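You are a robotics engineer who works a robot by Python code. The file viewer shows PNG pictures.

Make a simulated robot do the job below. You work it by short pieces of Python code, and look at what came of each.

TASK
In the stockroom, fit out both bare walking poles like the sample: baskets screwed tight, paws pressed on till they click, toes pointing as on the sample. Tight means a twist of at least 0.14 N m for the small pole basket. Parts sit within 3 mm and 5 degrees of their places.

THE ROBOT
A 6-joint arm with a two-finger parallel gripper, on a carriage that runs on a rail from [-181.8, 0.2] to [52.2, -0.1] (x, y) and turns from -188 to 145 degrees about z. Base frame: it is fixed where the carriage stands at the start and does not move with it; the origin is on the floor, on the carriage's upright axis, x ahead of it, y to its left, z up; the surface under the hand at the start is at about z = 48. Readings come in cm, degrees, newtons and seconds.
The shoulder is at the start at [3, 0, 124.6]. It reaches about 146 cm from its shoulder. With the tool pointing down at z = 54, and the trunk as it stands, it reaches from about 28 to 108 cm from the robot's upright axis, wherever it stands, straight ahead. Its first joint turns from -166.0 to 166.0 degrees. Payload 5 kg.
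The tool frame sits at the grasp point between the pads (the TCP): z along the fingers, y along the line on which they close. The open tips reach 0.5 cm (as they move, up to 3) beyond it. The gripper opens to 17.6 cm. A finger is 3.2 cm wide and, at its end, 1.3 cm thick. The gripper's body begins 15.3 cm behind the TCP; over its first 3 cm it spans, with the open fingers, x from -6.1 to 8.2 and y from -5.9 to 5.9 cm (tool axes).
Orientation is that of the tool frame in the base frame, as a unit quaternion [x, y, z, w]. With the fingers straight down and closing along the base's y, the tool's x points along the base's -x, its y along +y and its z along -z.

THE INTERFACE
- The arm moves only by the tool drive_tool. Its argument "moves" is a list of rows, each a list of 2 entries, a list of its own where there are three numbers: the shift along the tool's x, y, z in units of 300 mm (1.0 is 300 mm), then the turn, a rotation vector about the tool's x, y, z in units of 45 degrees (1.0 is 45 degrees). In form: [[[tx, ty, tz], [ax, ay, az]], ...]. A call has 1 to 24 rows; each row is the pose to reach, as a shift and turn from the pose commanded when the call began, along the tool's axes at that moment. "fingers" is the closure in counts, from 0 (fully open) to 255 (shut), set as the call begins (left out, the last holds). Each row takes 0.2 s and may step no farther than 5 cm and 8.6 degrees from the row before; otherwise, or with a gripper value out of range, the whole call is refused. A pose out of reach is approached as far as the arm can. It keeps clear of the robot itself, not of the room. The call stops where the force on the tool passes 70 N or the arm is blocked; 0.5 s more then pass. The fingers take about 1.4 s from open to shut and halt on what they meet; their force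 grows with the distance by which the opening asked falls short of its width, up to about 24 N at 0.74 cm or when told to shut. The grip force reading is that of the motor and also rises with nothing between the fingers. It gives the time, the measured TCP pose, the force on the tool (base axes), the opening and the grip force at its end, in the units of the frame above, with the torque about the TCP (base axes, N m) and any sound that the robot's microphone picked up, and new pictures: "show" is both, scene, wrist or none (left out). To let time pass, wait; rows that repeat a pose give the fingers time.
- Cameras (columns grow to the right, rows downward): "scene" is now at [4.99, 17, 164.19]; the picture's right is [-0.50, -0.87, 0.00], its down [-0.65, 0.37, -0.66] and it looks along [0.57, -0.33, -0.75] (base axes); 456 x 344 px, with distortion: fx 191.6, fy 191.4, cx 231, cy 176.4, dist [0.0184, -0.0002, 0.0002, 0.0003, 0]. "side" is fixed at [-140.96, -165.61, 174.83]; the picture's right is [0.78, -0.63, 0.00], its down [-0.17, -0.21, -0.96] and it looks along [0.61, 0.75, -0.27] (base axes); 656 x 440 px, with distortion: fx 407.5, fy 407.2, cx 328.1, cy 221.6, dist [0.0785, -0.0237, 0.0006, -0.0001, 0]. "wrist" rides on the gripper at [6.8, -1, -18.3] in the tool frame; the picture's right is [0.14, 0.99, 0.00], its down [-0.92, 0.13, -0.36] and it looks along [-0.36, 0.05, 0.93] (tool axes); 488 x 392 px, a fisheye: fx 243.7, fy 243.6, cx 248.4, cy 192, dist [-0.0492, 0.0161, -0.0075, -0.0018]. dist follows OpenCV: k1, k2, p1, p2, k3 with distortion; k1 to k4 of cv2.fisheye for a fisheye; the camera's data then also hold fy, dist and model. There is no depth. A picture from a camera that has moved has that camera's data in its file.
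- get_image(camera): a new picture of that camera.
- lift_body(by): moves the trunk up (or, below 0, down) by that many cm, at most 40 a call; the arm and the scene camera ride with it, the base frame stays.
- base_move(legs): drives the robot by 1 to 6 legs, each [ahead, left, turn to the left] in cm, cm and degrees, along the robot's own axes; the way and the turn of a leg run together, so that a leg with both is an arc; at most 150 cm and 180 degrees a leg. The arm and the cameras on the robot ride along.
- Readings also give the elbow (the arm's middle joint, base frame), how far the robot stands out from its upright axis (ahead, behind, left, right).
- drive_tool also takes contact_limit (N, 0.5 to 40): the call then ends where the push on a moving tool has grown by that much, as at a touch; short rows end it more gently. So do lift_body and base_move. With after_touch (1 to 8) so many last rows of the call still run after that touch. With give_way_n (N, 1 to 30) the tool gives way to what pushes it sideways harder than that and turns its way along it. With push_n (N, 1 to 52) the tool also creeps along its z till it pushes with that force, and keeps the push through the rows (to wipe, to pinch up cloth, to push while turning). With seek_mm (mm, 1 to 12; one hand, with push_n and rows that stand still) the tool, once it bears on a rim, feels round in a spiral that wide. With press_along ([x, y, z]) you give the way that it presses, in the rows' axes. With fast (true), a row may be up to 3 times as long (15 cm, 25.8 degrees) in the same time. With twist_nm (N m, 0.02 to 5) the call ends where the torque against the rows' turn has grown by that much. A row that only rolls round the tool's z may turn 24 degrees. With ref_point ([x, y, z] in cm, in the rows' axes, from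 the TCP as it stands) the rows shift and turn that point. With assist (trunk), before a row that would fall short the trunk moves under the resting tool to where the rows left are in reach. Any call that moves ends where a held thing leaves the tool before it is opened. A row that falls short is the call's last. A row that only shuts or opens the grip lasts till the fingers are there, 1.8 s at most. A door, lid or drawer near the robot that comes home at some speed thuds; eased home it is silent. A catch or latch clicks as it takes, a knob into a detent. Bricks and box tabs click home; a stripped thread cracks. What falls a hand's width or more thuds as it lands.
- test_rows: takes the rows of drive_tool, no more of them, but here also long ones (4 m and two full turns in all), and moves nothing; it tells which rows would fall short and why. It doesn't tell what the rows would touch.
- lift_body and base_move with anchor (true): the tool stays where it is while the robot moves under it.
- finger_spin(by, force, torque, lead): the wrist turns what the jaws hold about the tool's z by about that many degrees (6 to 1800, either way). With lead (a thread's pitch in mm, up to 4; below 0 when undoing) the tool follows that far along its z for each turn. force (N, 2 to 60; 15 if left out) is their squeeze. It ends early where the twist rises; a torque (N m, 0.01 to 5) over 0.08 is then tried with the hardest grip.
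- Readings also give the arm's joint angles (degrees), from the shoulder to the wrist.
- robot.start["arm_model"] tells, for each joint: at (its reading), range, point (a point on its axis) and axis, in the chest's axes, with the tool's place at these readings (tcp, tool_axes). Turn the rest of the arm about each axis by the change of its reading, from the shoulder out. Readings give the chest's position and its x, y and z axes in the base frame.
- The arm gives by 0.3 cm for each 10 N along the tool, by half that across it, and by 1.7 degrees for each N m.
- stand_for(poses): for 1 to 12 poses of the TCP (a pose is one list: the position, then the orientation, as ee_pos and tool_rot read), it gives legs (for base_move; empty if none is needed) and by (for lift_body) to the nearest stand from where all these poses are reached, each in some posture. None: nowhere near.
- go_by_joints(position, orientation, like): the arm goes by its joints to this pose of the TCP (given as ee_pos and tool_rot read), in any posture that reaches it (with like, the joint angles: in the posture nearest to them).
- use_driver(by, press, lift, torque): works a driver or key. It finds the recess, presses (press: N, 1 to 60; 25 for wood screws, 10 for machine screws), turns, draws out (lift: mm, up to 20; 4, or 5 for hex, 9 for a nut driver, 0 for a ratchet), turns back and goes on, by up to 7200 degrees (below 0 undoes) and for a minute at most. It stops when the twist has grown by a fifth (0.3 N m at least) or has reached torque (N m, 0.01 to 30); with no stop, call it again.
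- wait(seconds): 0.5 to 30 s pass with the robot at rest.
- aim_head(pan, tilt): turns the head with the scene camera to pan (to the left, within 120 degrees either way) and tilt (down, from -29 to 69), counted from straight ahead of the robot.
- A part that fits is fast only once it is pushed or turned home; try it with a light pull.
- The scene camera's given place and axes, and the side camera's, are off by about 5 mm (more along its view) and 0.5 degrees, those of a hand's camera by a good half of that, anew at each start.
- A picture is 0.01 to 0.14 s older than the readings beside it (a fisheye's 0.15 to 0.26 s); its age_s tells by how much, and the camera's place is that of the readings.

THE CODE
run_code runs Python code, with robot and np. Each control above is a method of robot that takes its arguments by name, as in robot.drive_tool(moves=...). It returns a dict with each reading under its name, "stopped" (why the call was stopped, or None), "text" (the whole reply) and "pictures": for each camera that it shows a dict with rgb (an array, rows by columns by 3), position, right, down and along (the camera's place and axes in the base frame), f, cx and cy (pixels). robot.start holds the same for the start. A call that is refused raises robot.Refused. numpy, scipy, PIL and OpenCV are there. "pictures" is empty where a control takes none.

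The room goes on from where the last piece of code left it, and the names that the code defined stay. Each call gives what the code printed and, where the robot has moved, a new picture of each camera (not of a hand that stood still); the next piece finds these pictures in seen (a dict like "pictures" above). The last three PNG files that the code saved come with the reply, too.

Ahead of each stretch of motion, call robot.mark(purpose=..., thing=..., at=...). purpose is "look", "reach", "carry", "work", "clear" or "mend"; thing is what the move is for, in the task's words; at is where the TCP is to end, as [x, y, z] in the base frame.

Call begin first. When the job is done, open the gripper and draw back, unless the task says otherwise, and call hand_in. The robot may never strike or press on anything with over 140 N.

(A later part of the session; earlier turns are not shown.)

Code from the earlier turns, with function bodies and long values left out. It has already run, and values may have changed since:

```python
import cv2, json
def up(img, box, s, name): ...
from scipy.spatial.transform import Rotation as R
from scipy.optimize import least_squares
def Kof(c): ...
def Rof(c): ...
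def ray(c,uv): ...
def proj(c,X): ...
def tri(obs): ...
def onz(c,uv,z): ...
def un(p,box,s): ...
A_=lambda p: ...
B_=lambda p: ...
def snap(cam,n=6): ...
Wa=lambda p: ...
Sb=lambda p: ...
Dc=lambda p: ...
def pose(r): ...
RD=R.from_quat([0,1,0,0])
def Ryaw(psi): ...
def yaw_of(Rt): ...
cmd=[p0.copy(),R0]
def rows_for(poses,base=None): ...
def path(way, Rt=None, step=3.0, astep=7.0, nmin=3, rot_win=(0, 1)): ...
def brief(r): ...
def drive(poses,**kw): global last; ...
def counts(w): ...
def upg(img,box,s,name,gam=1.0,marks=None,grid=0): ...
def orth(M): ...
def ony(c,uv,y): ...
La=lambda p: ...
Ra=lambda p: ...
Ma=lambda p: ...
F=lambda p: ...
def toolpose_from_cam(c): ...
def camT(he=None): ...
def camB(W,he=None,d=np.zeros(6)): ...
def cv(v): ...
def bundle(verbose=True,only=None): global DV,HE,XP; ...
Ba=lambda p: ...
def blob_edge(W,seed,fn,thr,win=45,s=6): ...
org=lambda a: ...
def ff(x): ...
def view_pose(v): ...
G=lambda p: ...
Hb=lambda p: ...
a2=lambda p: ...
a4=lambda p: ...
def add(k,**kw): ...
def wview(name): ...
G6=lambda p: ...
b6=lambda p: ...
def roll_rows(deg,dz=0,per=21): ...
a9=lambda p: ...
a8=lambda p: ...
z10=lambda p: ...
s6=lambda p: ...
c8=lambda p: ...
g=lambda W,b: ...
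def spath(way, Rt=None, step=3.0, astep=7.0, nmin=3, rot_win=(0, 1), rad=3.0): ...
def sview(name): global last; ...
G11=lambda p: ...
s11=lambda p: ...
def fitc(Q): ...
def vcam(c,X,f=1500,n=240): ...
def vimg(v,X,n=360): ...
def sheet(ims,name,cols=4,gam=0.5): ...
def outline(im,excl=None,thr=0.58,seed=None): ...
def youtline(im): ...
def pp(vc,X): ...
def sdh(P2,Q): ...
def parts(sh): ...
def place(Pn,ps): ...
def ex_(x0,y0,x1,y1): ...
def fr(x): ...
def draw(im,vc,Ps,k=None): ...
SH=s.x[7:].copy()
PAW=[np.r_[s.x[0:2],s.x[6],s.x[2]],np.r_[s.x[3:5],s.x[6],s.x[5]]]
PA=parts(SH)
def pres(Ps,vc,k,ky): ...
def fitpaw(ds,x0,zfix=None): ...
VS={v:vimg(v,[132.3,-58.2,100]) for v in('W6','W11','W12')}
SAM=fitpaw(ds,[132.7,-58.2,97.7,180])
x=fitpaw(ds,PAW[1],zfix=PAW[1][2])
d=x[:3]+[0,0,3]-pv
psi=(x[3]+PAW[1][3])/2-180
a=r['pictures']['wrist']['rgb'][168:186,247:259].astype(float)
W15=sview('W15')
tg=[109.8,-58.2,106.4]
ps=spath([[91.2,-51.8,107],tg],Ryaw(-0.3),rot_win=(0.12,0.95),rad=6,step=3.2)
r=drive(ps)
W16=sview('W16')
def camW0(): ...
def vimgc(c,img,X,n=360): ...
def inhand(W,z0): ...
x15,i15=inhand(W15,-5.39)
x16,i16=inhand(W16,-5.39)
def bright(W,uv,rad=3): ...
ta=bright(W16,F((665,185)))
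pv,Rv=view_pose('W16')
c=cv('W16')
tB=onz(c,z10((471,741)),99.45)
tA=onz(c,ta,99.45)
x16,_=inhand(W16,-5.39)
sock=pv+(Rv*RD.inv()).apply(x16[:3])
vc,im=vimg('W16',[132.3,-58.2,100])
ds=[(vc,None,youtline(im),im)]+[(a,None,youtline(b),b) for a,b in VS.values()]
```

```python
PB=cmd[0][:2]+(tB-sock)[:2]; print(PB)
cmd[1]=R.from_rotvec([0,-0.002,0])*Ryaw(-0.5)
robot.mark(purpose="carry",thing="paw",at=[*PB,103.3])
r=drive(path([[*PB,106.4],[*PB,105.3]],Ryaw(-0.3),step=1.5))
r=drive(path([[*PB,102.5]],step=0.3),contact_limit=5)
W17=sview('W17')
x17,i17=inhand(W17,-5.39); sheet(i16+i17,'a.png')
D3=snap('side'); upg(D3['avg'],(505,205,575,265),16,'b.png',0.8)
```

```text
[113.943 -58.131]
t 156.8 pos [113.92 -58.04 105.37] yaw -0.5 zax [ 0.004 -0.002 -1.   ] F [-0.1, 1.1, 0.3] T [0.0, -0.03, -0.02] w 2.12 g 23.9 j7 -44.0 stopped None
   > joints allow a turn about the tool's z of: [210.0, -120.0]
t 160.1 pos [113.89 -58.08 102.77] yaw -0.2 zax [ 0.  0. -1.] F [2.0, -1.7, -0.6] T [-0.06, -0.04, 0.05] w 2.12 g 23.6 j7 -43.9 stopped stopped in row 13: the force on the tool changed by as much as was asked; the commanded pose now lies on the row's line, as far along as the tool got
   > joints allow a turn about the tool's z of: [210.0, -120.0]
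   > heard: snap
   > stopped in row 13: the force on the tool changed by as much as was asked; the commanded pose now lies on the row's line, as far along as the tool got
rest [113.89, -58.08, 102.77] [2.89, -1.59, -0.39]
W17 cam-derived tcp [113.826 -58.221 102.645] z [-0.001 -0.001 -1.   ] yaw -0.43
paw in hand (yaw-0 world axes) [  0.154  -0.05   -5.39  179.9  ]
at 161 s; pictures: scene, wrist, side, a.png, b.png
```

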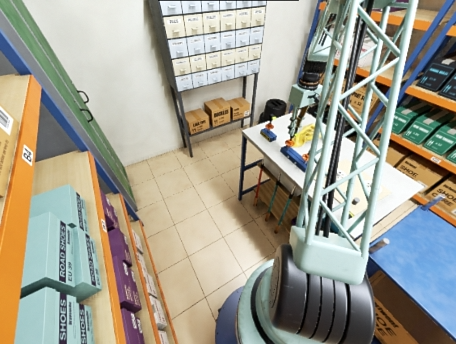

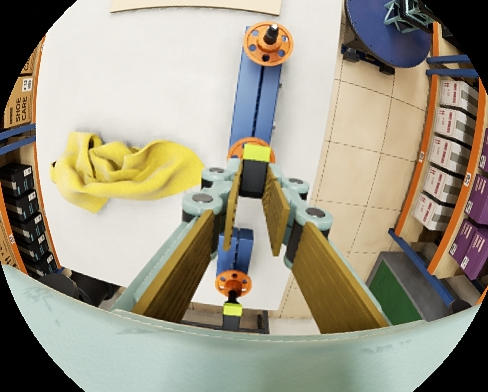

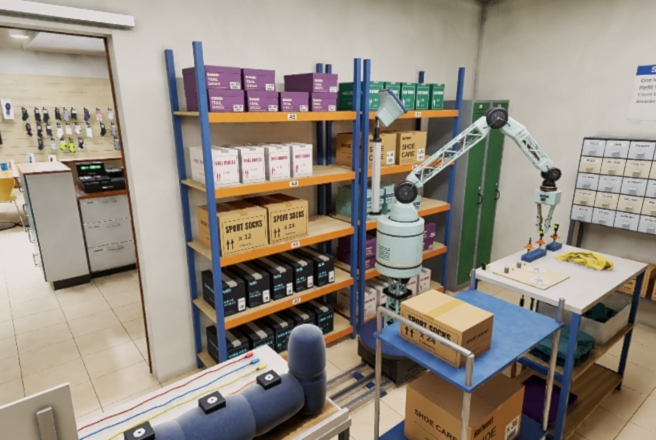

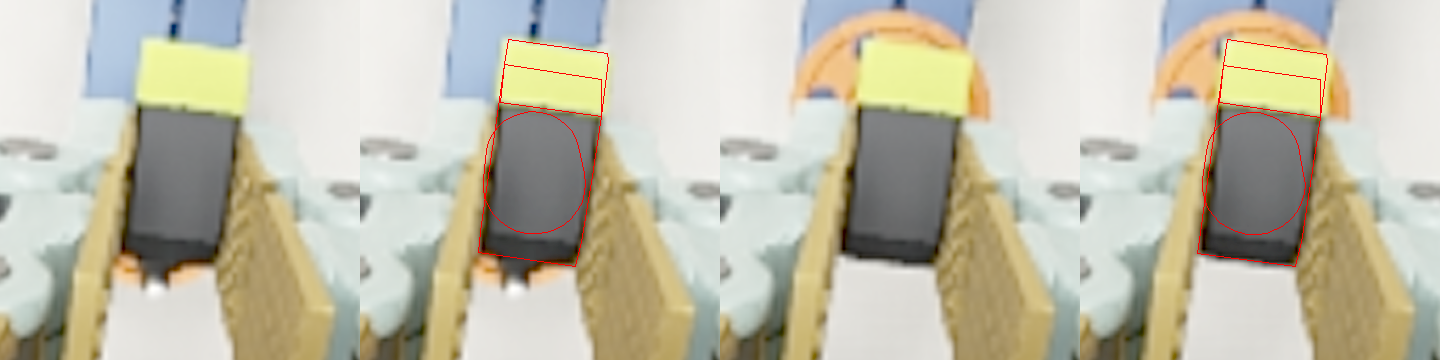

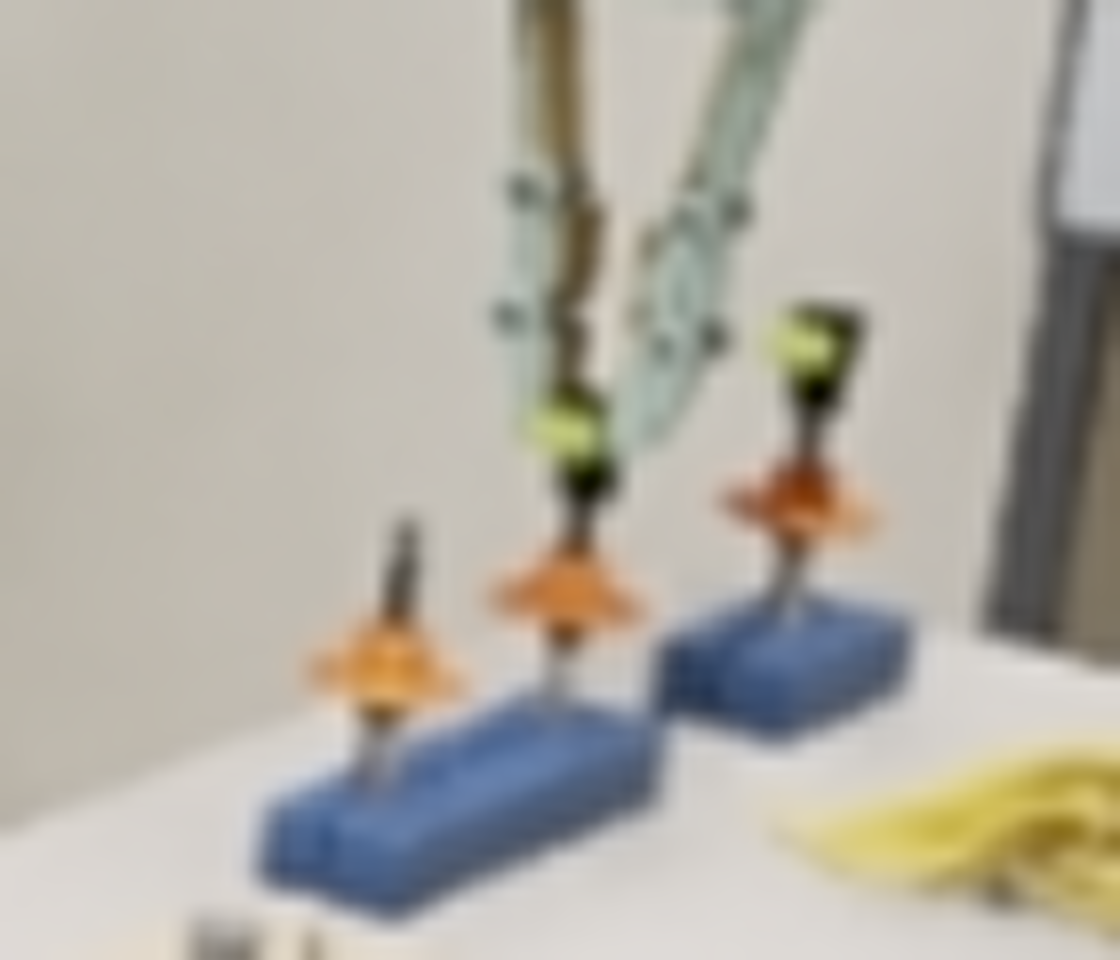

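```python
cmd[0]=np.array([*PB,102.75]); cmd[1]=Ryaw(-0.3)
robot.mark(purpose="work",thing="paw",at=[*PB,102.7])
p=np.array([PB[0]+0.04,PB[1]-0.02,102.75])
r=drive([(p+[0,0,-0.18],cmd[1]),(p+[0,0,-0.36],cmd[1])])
r=drive([(p+[0,0,-0.05],cmd[1]),(p+[0,0,0.16],cmd[1])])
r=robot.wait(seconds=0.5); brief(r)
```

```text
t 161.2 pos [113.9  -58.08 102.76] yaw -0.2 zax [-0.002  0.    -1.   ] F [0.5, -0.2, 8.2] T [0.02, 0.05, 0.01] w 2.12 g 23.8 j7 -43.8 stopped None
   > joints allow a turn about the tool's z of: [210.0, -120.0]
t 161.8 pos [113.9  -58.08 102.77] yaw -0.2 zax [ 0.  0. -1.] F [2.1, -2.2, -6.0] T [-0.09, -0.11, 0.02] w 2.12 g 23.0 j7 -43.9 stopped None
   > joints allow a turn about the tool's z of: [210.0, -120.0]
t 162.3 pos [113.89 -58.07 102.77] yaw -0.2 zax [ 0.  0. -1.] F [2.8, -2.8, -6.1] T [-0.05, -0.07, 0.05] w 2.12 g 23.5 j7 -43.9 stopped None
   > mean force: [2.22, -2.65, -5.05]
at 162 s; pictures: scene, wrist, side
```

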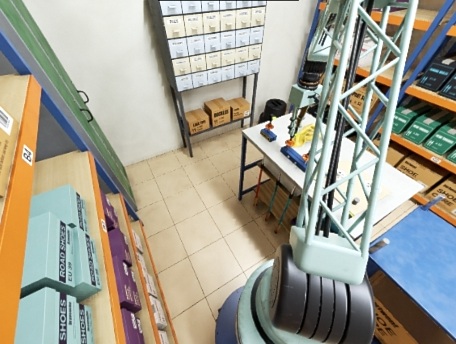

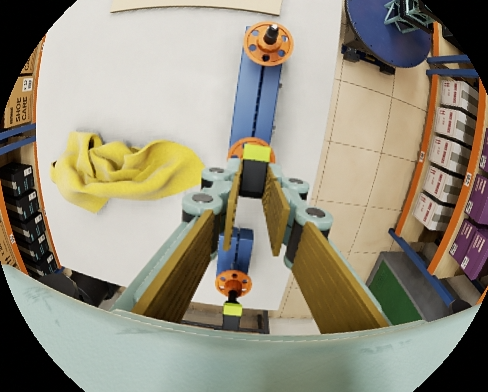

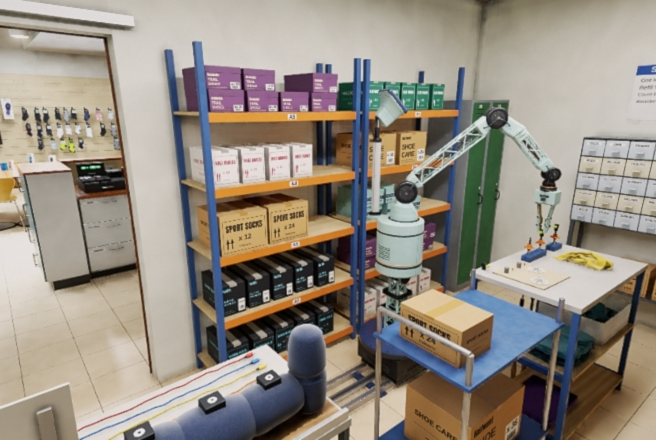

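```python
tg=[66.24,-50.3,93.2]
ps=spath([[cmd[0][0],cmd[0][1],107.3],[66.24,-50.3,102],tg],Ryaw(PAW[0][3]),rot_win=(0.07,0.9),rad=[2.0,4.5],step=3.6)
ps=[(cmd[0].copy(),cmd[1])]+ps
print(len(ps),np.array([q for q,_ in ps])[[0,1,2,3,4,5,6,7,8,9,-5,-4,-3,-2,-1]]); t=robot.test_rows(moves=rows_for(ps))['text']; print(t)
if 'every row' in t:
    robot.mark(purpose="clear",thing="paw",at=list(cmd[0]))
    r=drive(ps[:1],fingers=counts(4.0))
    robot.mark(purpose="reach",thing="second paw",at=tg)
    r=drive(ps[1:]); print(r['joint angles'])
    W18=sview('W18')
    vc,im=vimg('W18',[66.2,-50.8,86.8])
    sheet([im,draw(im,vc,[place(a,PAW[0]) for a in PA])],'a.png',cols=2)
    D4=snap('side'); upg(D4['avg'],(505,205,575,265),16,'b.png',0.8)
    S4=snap('scene'); upg(S4['avg'],(250,105,325,180),14,'c.png',0.8)
```

```text
24 [[113.983 -58.151 102.91 ]
 [113.983 -58.151 103.445]
 [113.983 -58.151 104.516]
 [113.797 -58.12  106.09 ]
 [111.959 -57.818 106.957]
 [109.327 -57.385 106.783]
 [106.177 -56.867 106.433]
 [102.895 -56.327 106.069]
 [ 99.613 -55.788 105.705]
 [ 96.331 -55.248 105.34 ]
 [ 66.298 -50.31   98.551]
 [ 66.24  -50.3    96.412]
 [ 66.24  -50.3    94.806]
 [ 66.24  -50.3    93.735]
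 [ 66.24  -50.3    93.2  ]]
every row is in reach
t 163.5 pos [113.89 -58.09 102.77] yaw -0.3 zax [ 0.002 -0.    -1.   ] F [-0.6, 0.0, -0.8] T [0.01, 0.01, 0.02] w 4.0 g 0.1 j7 -43.9 stopped None
   > mean force: [0.54, 0.03, -0.26]
   > joints allow a turn about the tool's z of: [210.0, -120.0]
t 168.4 pos [ 66.23 -50.31  93.4 ] yaw -99.2 zax [-0.001  0.002 -1.   ] F [-0.5, 0.1, 0.1] T [0.01, -0.02, 0.0] w 4.0 g 0.0 j7 22.4 stopped None
   > joints allow a turn about the tool's z of: [150.0, -200.0]
[76.0, 37.8, 0.0, 137.5, 0.1, 4.9, 22.4]
rest [66.32, -50.31, 93.39] [0.26, 0.06, 0.49]
W18 cam-derived tcp [ 66.186 -50.342  93.255] z [-0.002  0.002 -1.   ] yaw -99.27
at 169 s; pictures: scene, wrist, side, a.png, b.png, c.png
```

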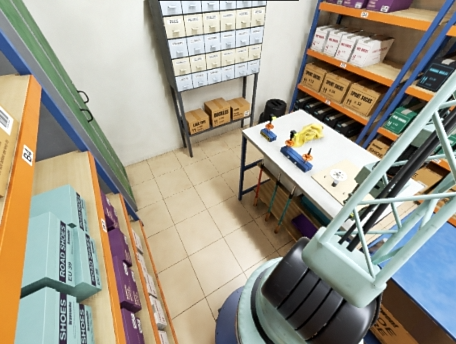

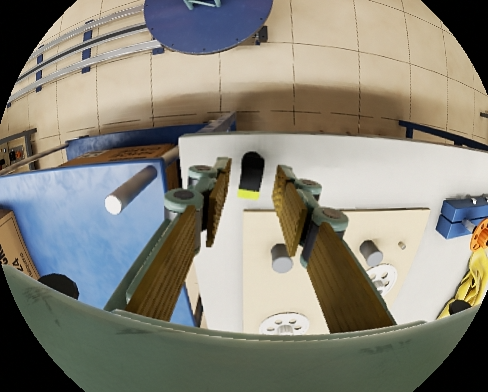

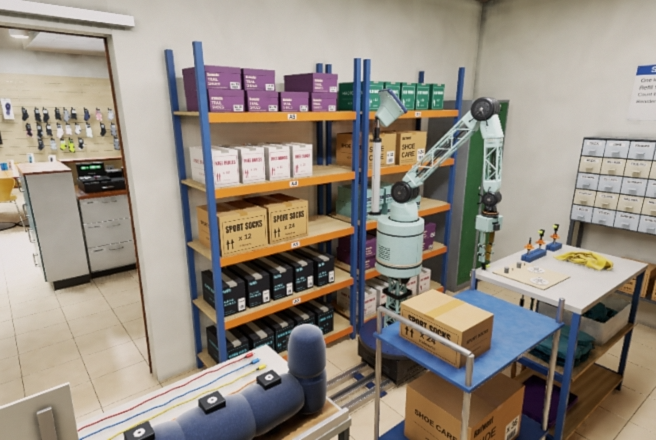

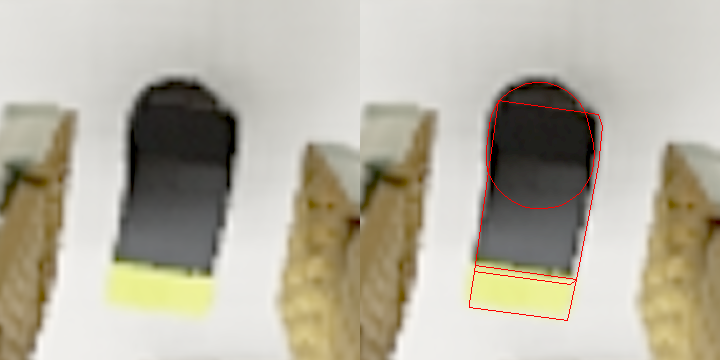

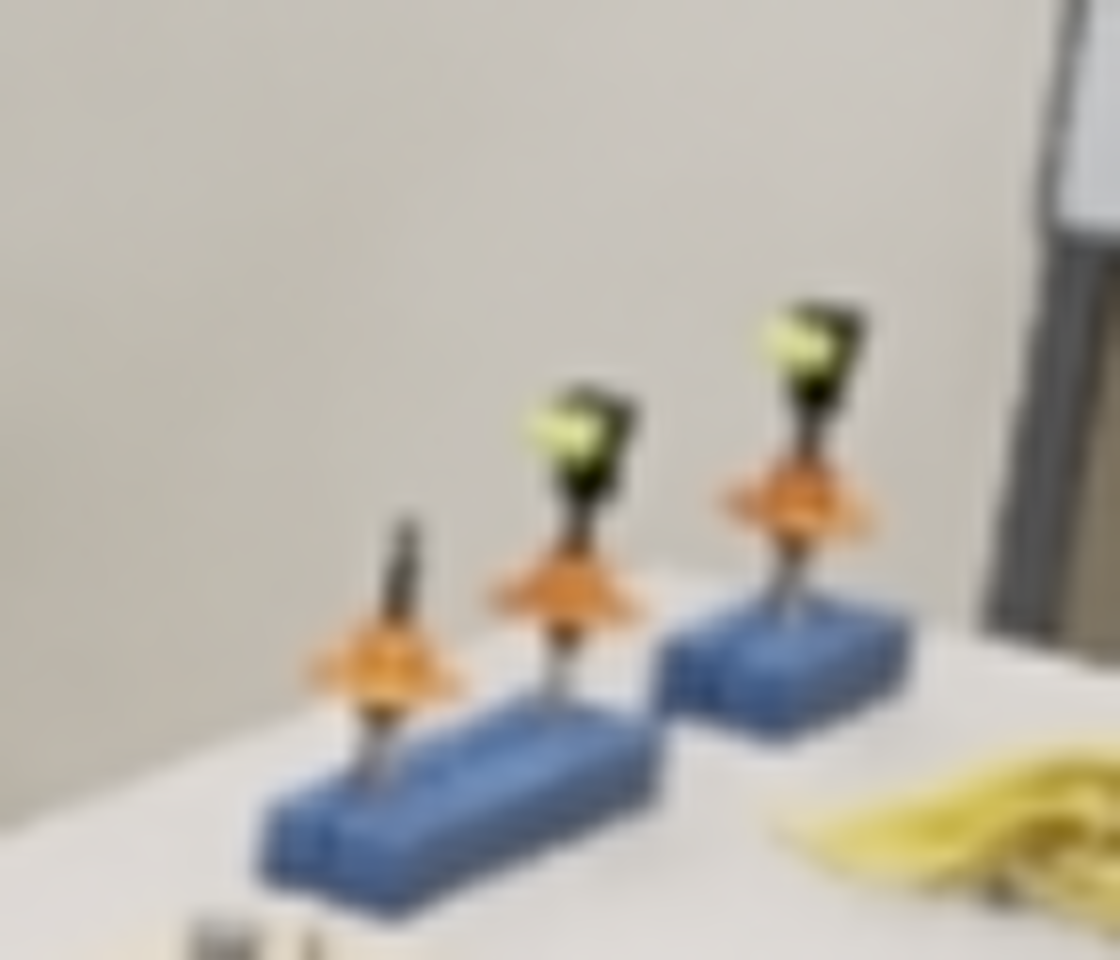

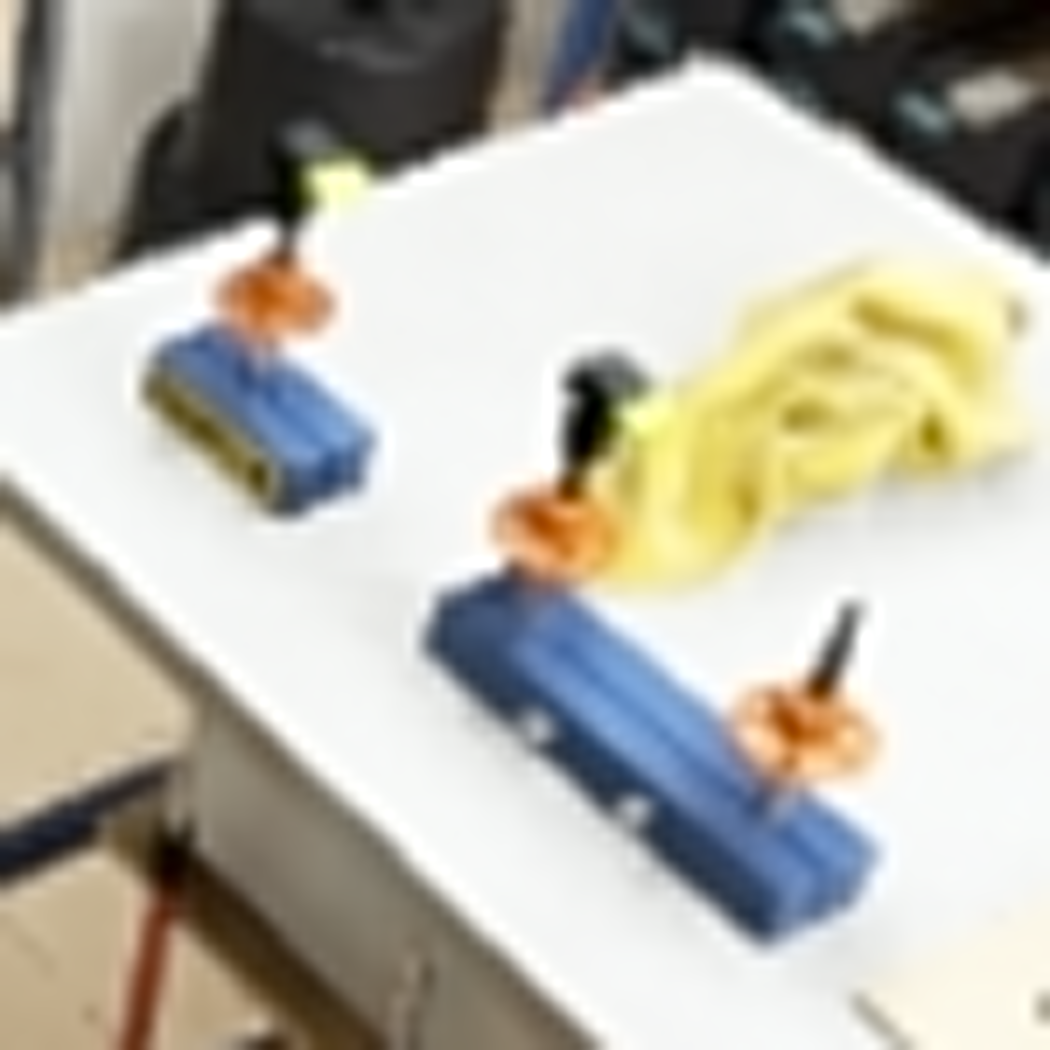

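```python
ds=[(vc,outline(im,thr=0.36),youtline(im),im)]
x=fitpaw(ds,PAW[0],zfix=PAW[0][2]); pv,Rv=view_pose('W18'); print(x)
d=x[:3]+[0,0,3]-pv; print('in tool',Rv.inv().apply(d),'dyaw',x[3]-yaw_of(Rv))
tg=cmd[0]+[d[0],d[1],0]; tg[2]=89.98; print(tg)
psi=(x[3]+PAW[0][3])/2
robot.mark(purpose="reach",thing="second paw",at=list(tg))
r=drive(path([tg],Ryaw(psi),step=1.0),show='wrist')
a=r['pictures']['wrist']['rgb'][172:190,247:259].astype(float); print('dark',a.mean())
if a.mean()<65:
    r=drive([(cmd[0],cmd[1])],fingers=255); zg=r['ee_pos'][2]
    if 1.9<r['gripper_width']<2.35:
        tg=[96.7,-58.0,106.4]
        ps=spath([[cmd[0][0]+0.5,cmd[0][1],100],[88,-56,106.8],tg],Ryaw(-180.2),rot_win=(0.1,0.97),rad=[5,3],step=3.2)
        t=robot.test_rows(moves=rows_for(ps))['text']; print(len(ps),t)
        if 'every row' in t:
            robot.mark(purpose="carry",thing="second paw",at=tg)
            r=drive(ps); print(r['joint angles'])
            W19=sview('W19')
            upg(W19['avg'],(200,105,310,225),9,'a.png',0.6,marks=proj(cv('W19'),XP['tipA']))
            upg(W19['avg'],(0,0,488,392),2.5,'c.png',0.8)
```

```text
[ 66.175 -50.221  84.679 -99.466]
in tool [ 0.107 -0.019  5.577] dyaw -0.19771507172954728
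[ 66.229 -50.179  89.98 ]
t 170.4 pos [ 66.21 -50.18  89.9 ] yaw -99.2 zax [ 0.  0. -1.] F [-0.3, 1.1, -0.4] T [-0.03, 0.04, 0.0] w 4.0 g 0.0 j7 22.1 stopped None
   > joints allow a turn about the tool's z of: [220.0, -310.0]
dark 5.970679012345679
t 171.1 pos [ 66.24 -50.2   89.92] yaw -99.2 zax [ 0.  0. -1.] F [-0.1, -1.2, 0.8] T [-0.03, 0.0, -0.01] w 2.13 g 23.4 j7 22.1 stopped None
   > mean force: [-0.07, 0.2, 0.73]
   > joints allow a turn about the tool's z of: [220.0, -310.0]
18 every row is in reach
t 175.2 pos [ 96.7  -57.96 106.49] yaw 179.9 zax [-0.004  0.    -1.   ] F [0.9, -0.5, -0.1] T [-0.02, -0.02, 0.03] w 2.1 g 23.9 j7 126.9 stopped None
   > joints allow a turn about the tool's z of: [40.0, -300.0]
[53.0, 34.7, 0.0, 109.7, -0.5, 35.6, 126.9]
rest [96.67, -57.95, 106.5] [0.28, -0.18, -0.13]
W19 cam-derived tcp [ 96.679 -58.093 106.374] z [-0.003 -0.001 -1.   ] yaw 179.90
at 176 s; pictures: scene, wrist, side, a.png, c.png
```

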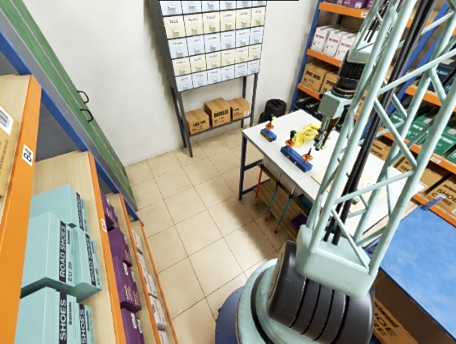

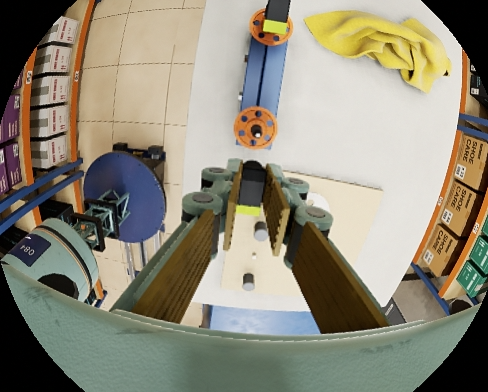

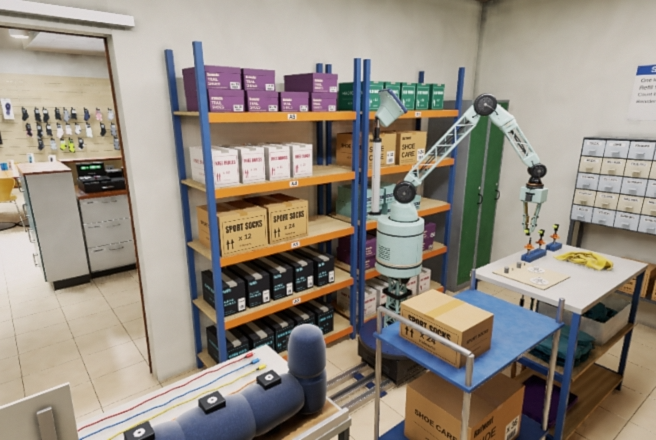

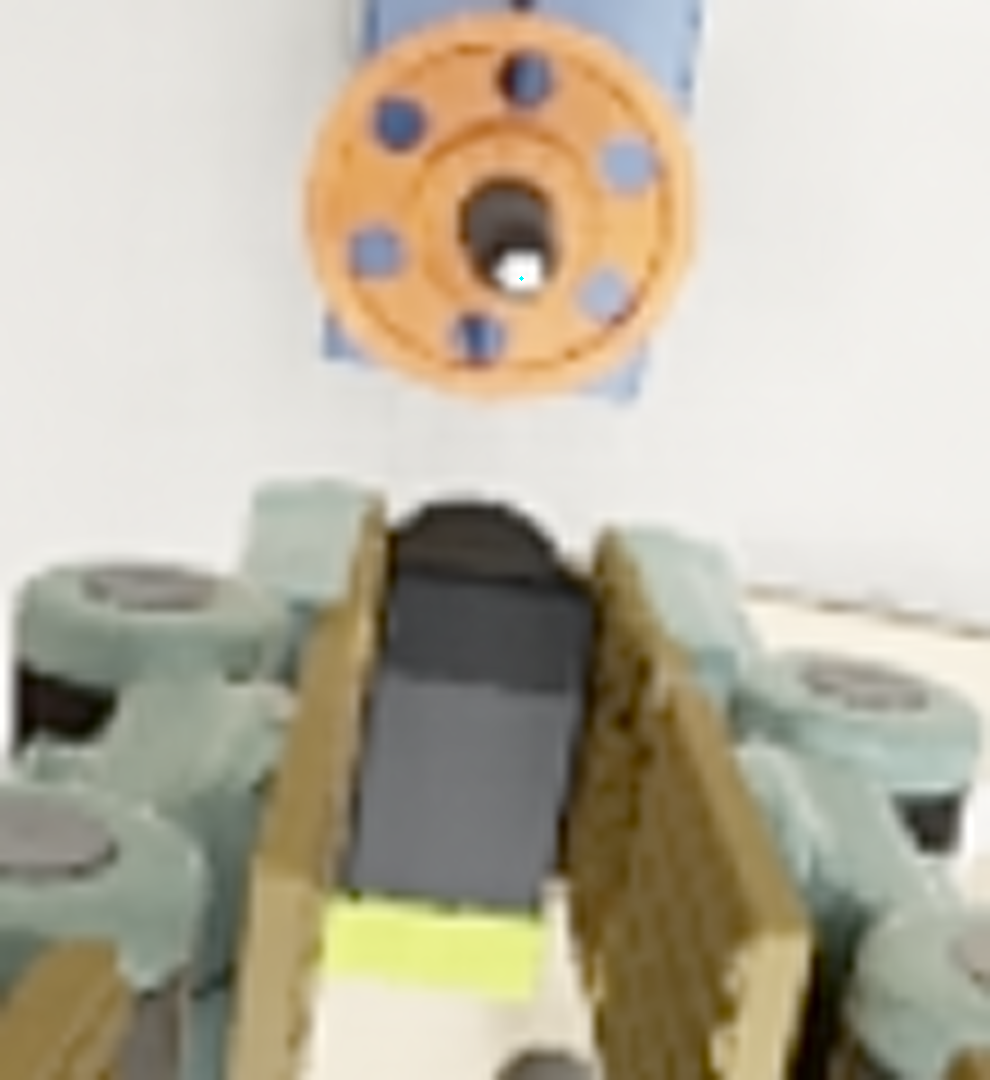

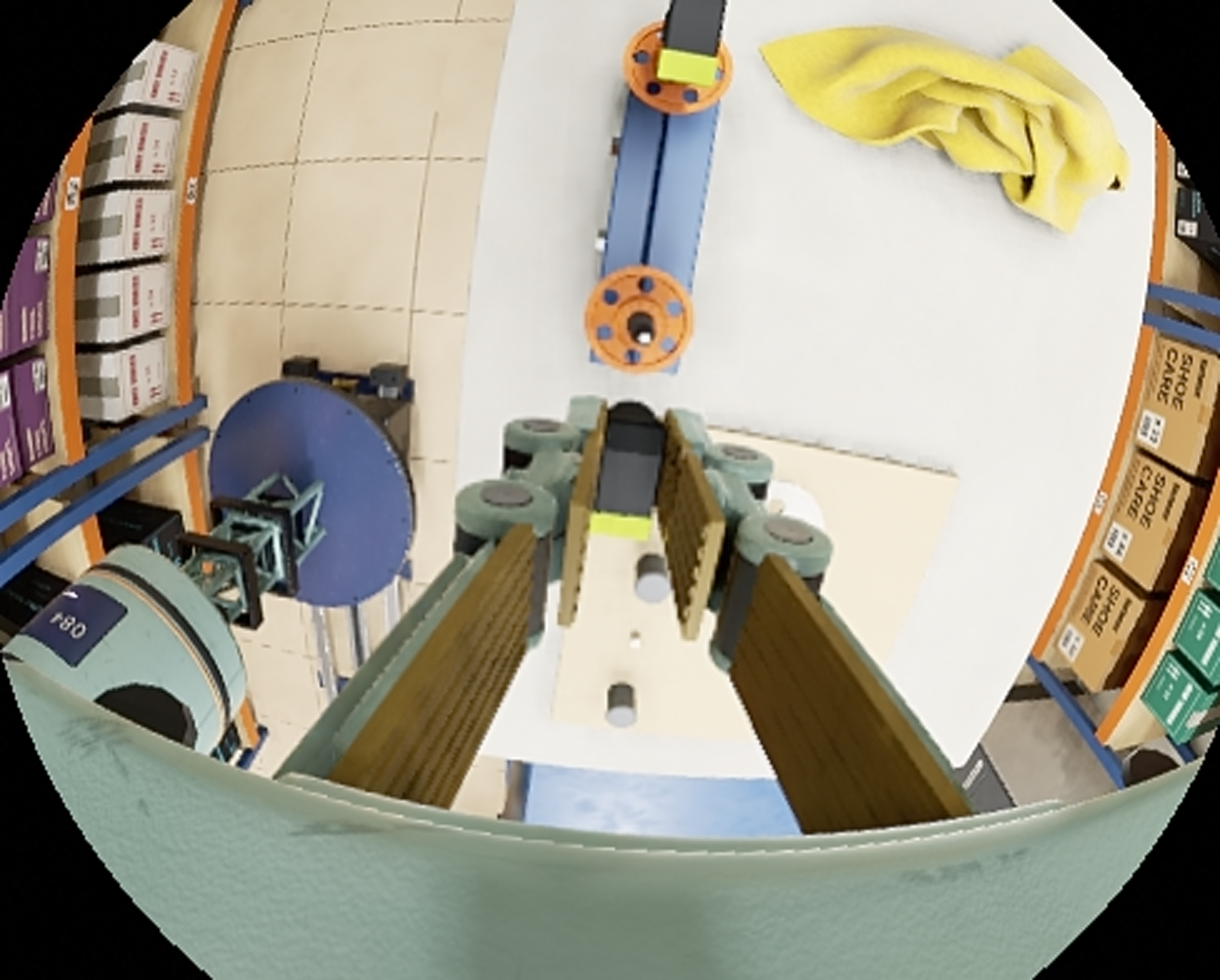

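```python
a19=lambda p:un(p,(200,105),9)
z0=-(zg-84.68)
vc,im=vimgc(camW0(),W19['avg'],[0.6,0,-2.3])
c0=camW0()
rimuv=np.array([a19(p) for p in [(405,527),(430,507),(468,498),(505,504),(535,521),(555,545)]])
kk=pp(vc,c0['position']+ray(c0,rimuv))
x19=fitpaw([(vc,np.repeat(kk,5,0),youtline(im),im)],[0,0,z0,0],zfix=z0); print(x19)
Q=onz(c0,rimuv,z0); s=least_squares(lambda x:np.linalg.norm(Q[:,:2]-x,axis=1)-SH[0],[0,0]); print('rim only',s.x)
sheet([im,draw(im,vc,[place(a,x19) for a in PA])],'a.png',cols=2)
c=cv('W19'); pv,Rv=view_pose('W19'); tA=onz(c,a19((520,271)),99.43); print(tA)
print(fitc(onz(c,np.array([a19(p) for p in [(526,78),(628,165),(604,295),(476,336),(376,251),(398,123)]]),93.1)))
sock=pv+(Rv*RD.inv()).apply(np.r_[(x19[:2]+s.x)/2,z0]); print(sock,tA-sock)
```

```text
[ 0.082  0.017 -5.24  -0.867]
rim only [0.045 0.013]
[100.036 -58.202  99.43 ]
[100.051 -58.198   1.895]
[ 96.599 -58.115 101.134] [ 3.437 -0.087 -1.704]
at 176 s; pictures: a.png
```

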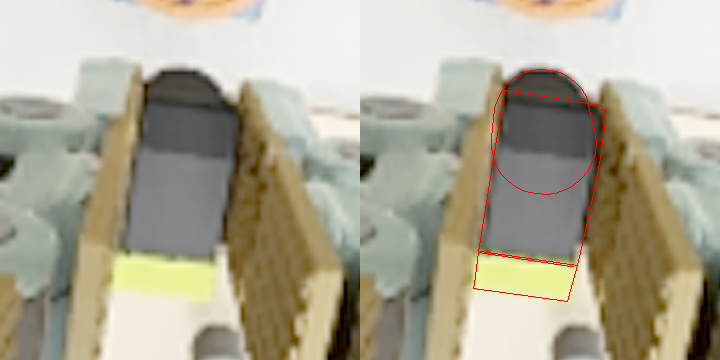

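```python
PAx=cmd[0][:2]+(tA-sock)[:2]; print(PAx)
robot.mark(purpose="carry",thing="second paw",at=[*PAx,105.1])
r=drive(path([[*PAx,106.3],[*PAx,105.1]],Ryaw(-180.1),step=1.5))
robot.mark(purpose="work",thing="second paw",at=[*PAx,102.6])
r=drive(path([[*PAx,102.2]],step=0.3),contact_limit=6)
W20=sview('W20')
upg(W20['avg'],(200,105,310,225),9,'a.png',0.6)
```

```text
[100.137 -58.087]
t 176.9 pos [100.25 -58.13 105.33] yaw -180.0 zax [-0.004  0.    -1.   ] F [0.1, -0.2, 0.3] T [-0.05, -0.01, -0.02] w 2.1 g 24.0 j7 128.8 stopped None
   > joints allow a turn about the tool's z of: [40.0, -300.0]
t 179.9 pos [100.11 -58.11 102.54] yaw 179.9 zax [-0.004 -0.002 -1.   ] F [-3.4, -3.3, -1.4] T [-0.06, -0.02, 0.01] w 2.15 g 23.4 j7 128.9 stopped stopped in row 13: the force on the tool changed by as much as was asked; the commanded pose now lies on the row's line, as far along as the tool got
   > joints allow a turn about the tool's z of: [40.0, -300.0]
   > heard: snap
   > stopped in row 13: the force on the tool changed by as much as was asked; the commanded pose now lies on the row's line, as far along as the tool got
rest [100.11, -58.11, 102.54] [-3.4, -3.26, -1.47]
W20 cam-derived tcp [ 99.937 -58.151 102.521] z [-0.003 -0.002 -1.   ] yaw 179.79
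at 180 s; pictures: scene, wrist, side, a.png
```

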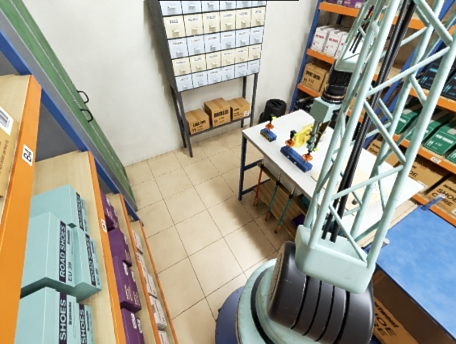

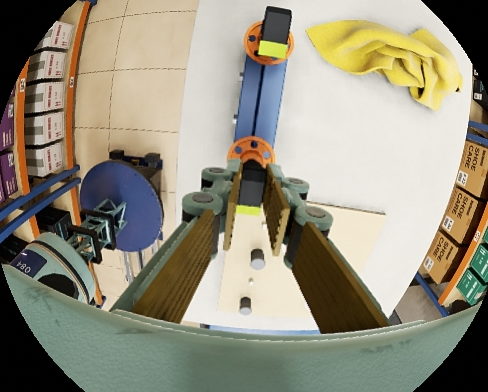

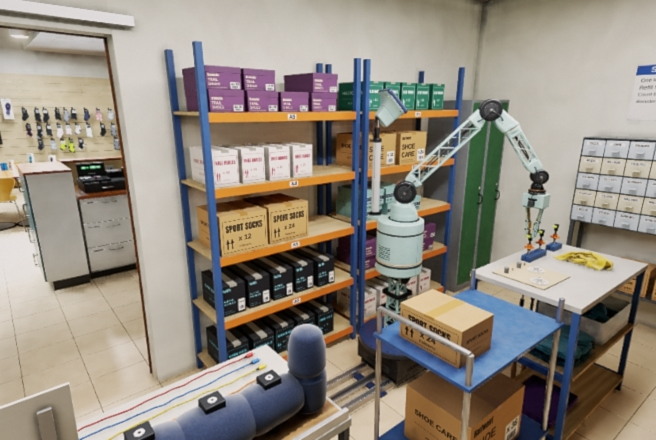

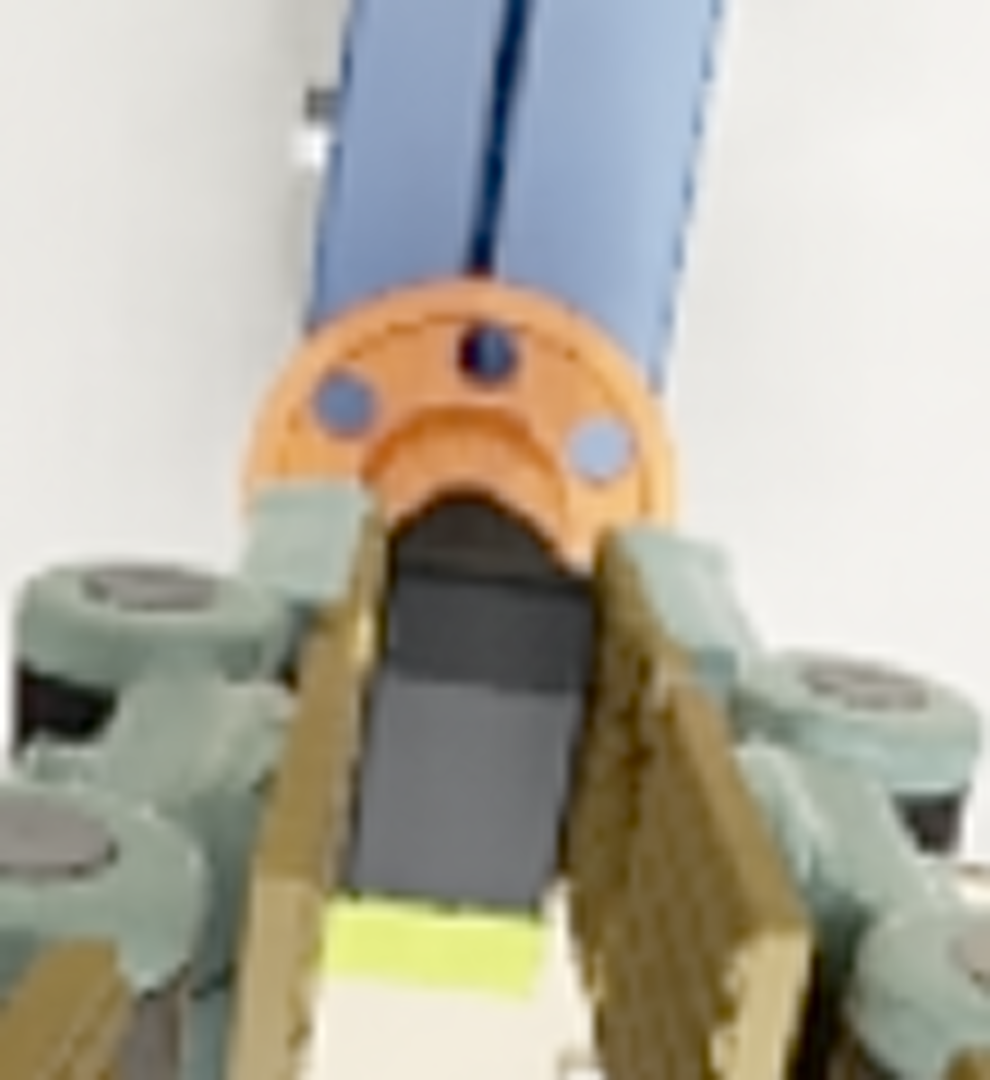

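```python
cmd[0]=np.array([*PAx,102.55]); cmd[1]=Ryaw(-180.1)
robot.mark(purpose="work",thing="second paw",at=[*PAx,102.55])
p=cmd[0]+[-0.05,-0.05,0]
r=drive([(p+[0,0,-0.18],cmd[1]),(p+[0,0,-0.36],cmd[1])]); zp=r['ee_pos'][2]
r=drive([(p+[0,0,-0.08],cmd[1]),(p+[0,0,0.12],cmd[1])])
if r['force'][2]<-3 and abs(r['ee_pos'][2]-zp)<0.1:
    tg=[97,-56,112]
    robot.mark(purpose="clear",thing="second paw",at=tg)
    ps=[(cmd[0].copy(),cmd[1])]+spath([[cmd[0][0],cmd[0][1],108],tg],rad=2.5,step=2.5)
    r=drive(ps,fingers=counts(6.0))
    W21=sview('W21')
    upg(W21['avg'],(190,0,330,190),6,'a.png',0.7)
    D5=snap('side'); upg(D5['avg'],(505,205,575,265),16,'b.png',0.8)
```

```text
t 181.0 pos [100.11 -58.11 102.54] yaw 180.0 zax [-0.004 -0.002 -1.   ] F [-2.3, -2.2, 7.4] T [-0.02, 0.0, 0.02] w 2.07 g 23.6 j7 128.9 stopped None
   > joints allow a turn about the tool's z of: [40.0, -300.0]
t 181.6 pos [100.1  -58.11 102.54] yaw 180.0 zax [-0.004 -0.002 -1.   ] F [-0.9, -4.0, -3.5] T [-0.08, -0.08, 0.0] w 2.07 g 23.3 j7 128.9 stopped None
   > joints allow a turn about the tool's z of: [40.0, -300.0]
t 184.5 pos [ 97.05 -55.93 112.08] yaw 179.9 zax [ 0.004 -0.006 -1.   ] F [0.9, -0.2, 0.2] T [0.04, -0.01, 0.01] w 6.01 g 0.1 j7 127.8 stopped None
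   > joints allow a turn about the tool's z of: [40.0, -300.0]
rest [97.06, -55.91, 112.05] [-0.17, -0.08, 0.21]
W21 cam-derived tcp [ 96.956 -56.045 111.971] z [-0.003 -0.002 -1.   ] yaw 179.87
at 185 s; pictures: scene, wrist, side, a.png, b.png
```

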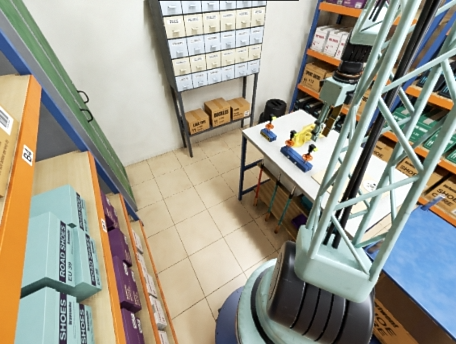

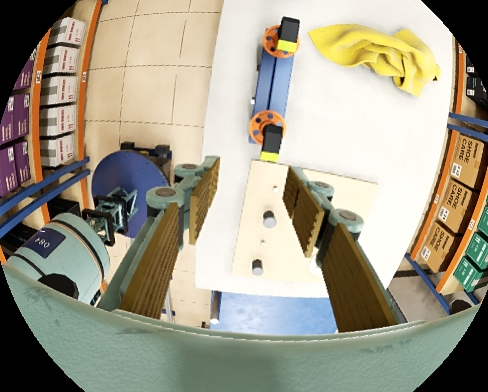

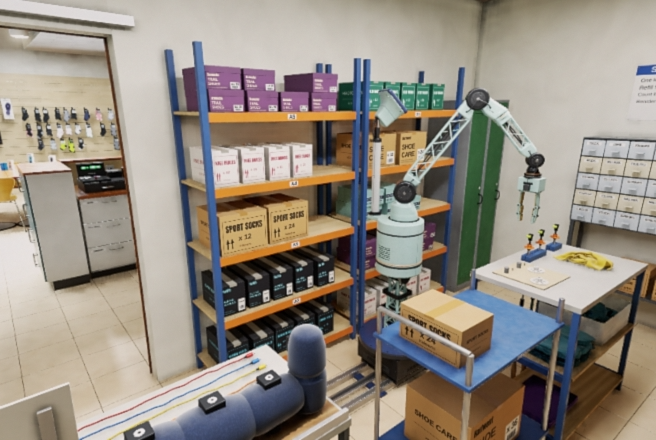

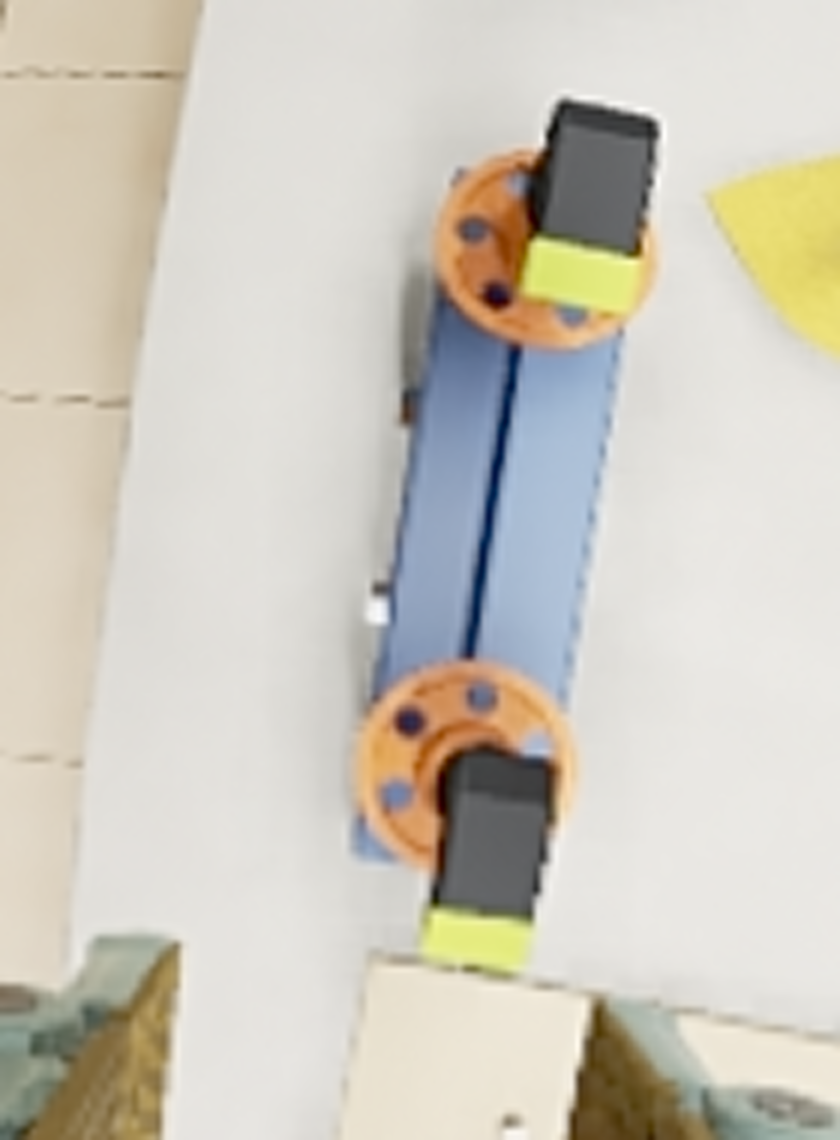

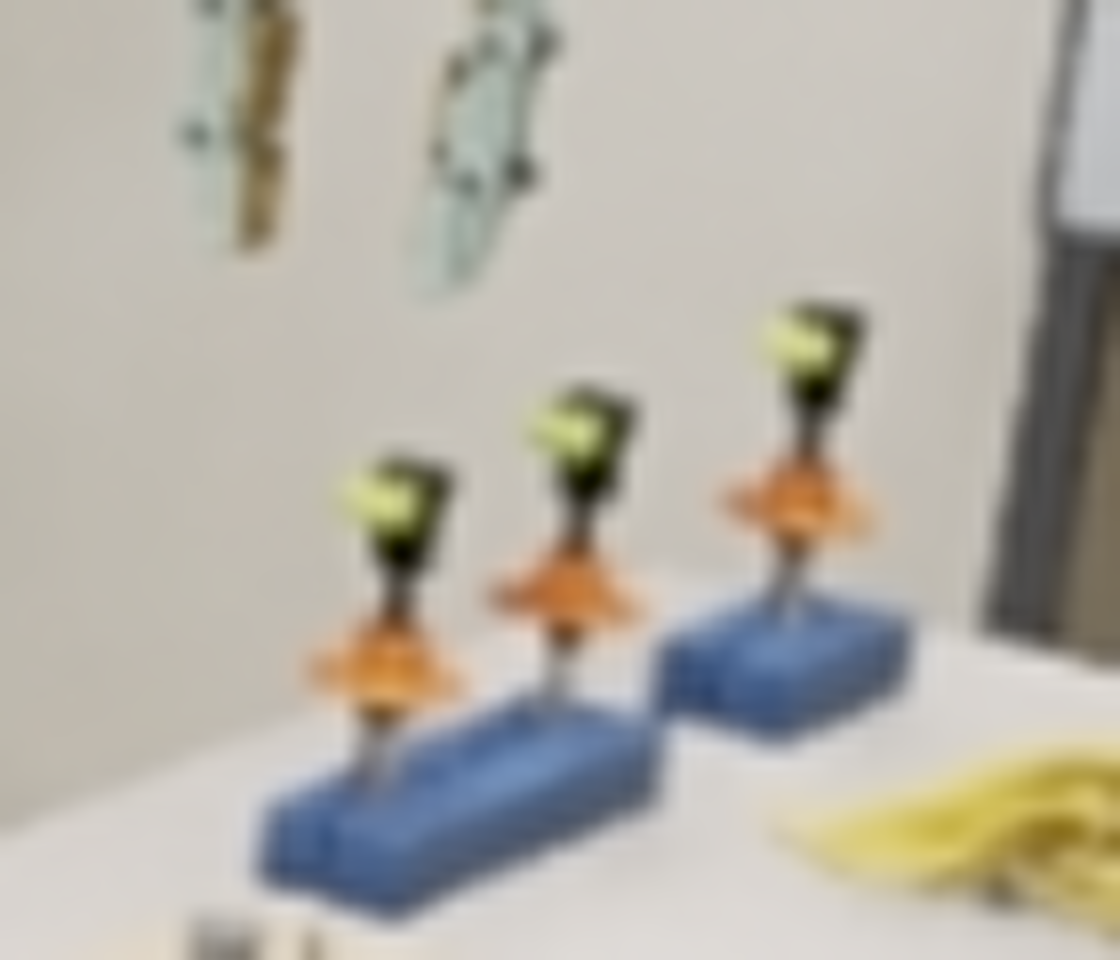

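```python
c=cv('W21'); f=lambda p:un(p,(190,0),6)
for n,heel,toe in(('far',[(558,99),(659,114)],[(531,234),(642,254)]),('near',[(459,748),(555,759)],[(428,905),(534,918)])):
    h=onz(c,np.array([f(p) for p in heel]),100.95).mean(0); t=onz(c,np.array([f(p) for p in toe]),100.85).mean(0); print(n,np.degrees(np.arctan2(*(t-h)[[1,0]]))%360)
def cen(uv,fn,rad):
    x,y=int(round(uv[0])),int(round(uv[1])); a=fn(D5['avg'][y-rad:y+rad+1,x-rad-2:x+rad+3]); w=np.clip(a-0.3*a.max(),0,None); yy,xx=np.mgrid[-rad:rad+1,-rad-2:rad+3]
    return np.array([x+(w*xx).sum()/w.sum(),y+(w*yy).sum()/w.sum()])
g=lambda p:un(p,(505,205),16)
for n,t,b in(('near',(382,497),(385,668)),('far',(565,430),(567,594)),('sample',(797,342),(797,502))):
    print(n,'toe',ony(D5,cen(g(t),lambda a:a[...,1]-a[...,2],4),-57.3),'basket',ony(D5,cen(g(b),org,5),-57.3))
```

```text
far 179.29027036411276
near 180.2061750569247
near toe [ 99.437 -57.3   100.963] basket [101.659 -57.3    93.97 ]
far toe [113.648 -57.3   101.005] basket [115.729 -57.3    94.001]
sample toe [132.765 -57.3   101.   ] basket [135.27  -57.3    93.886]
at 185 s; pictures: none, as the robot has not moved
```

Request:
hand_in()

```text
Handed in.
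```

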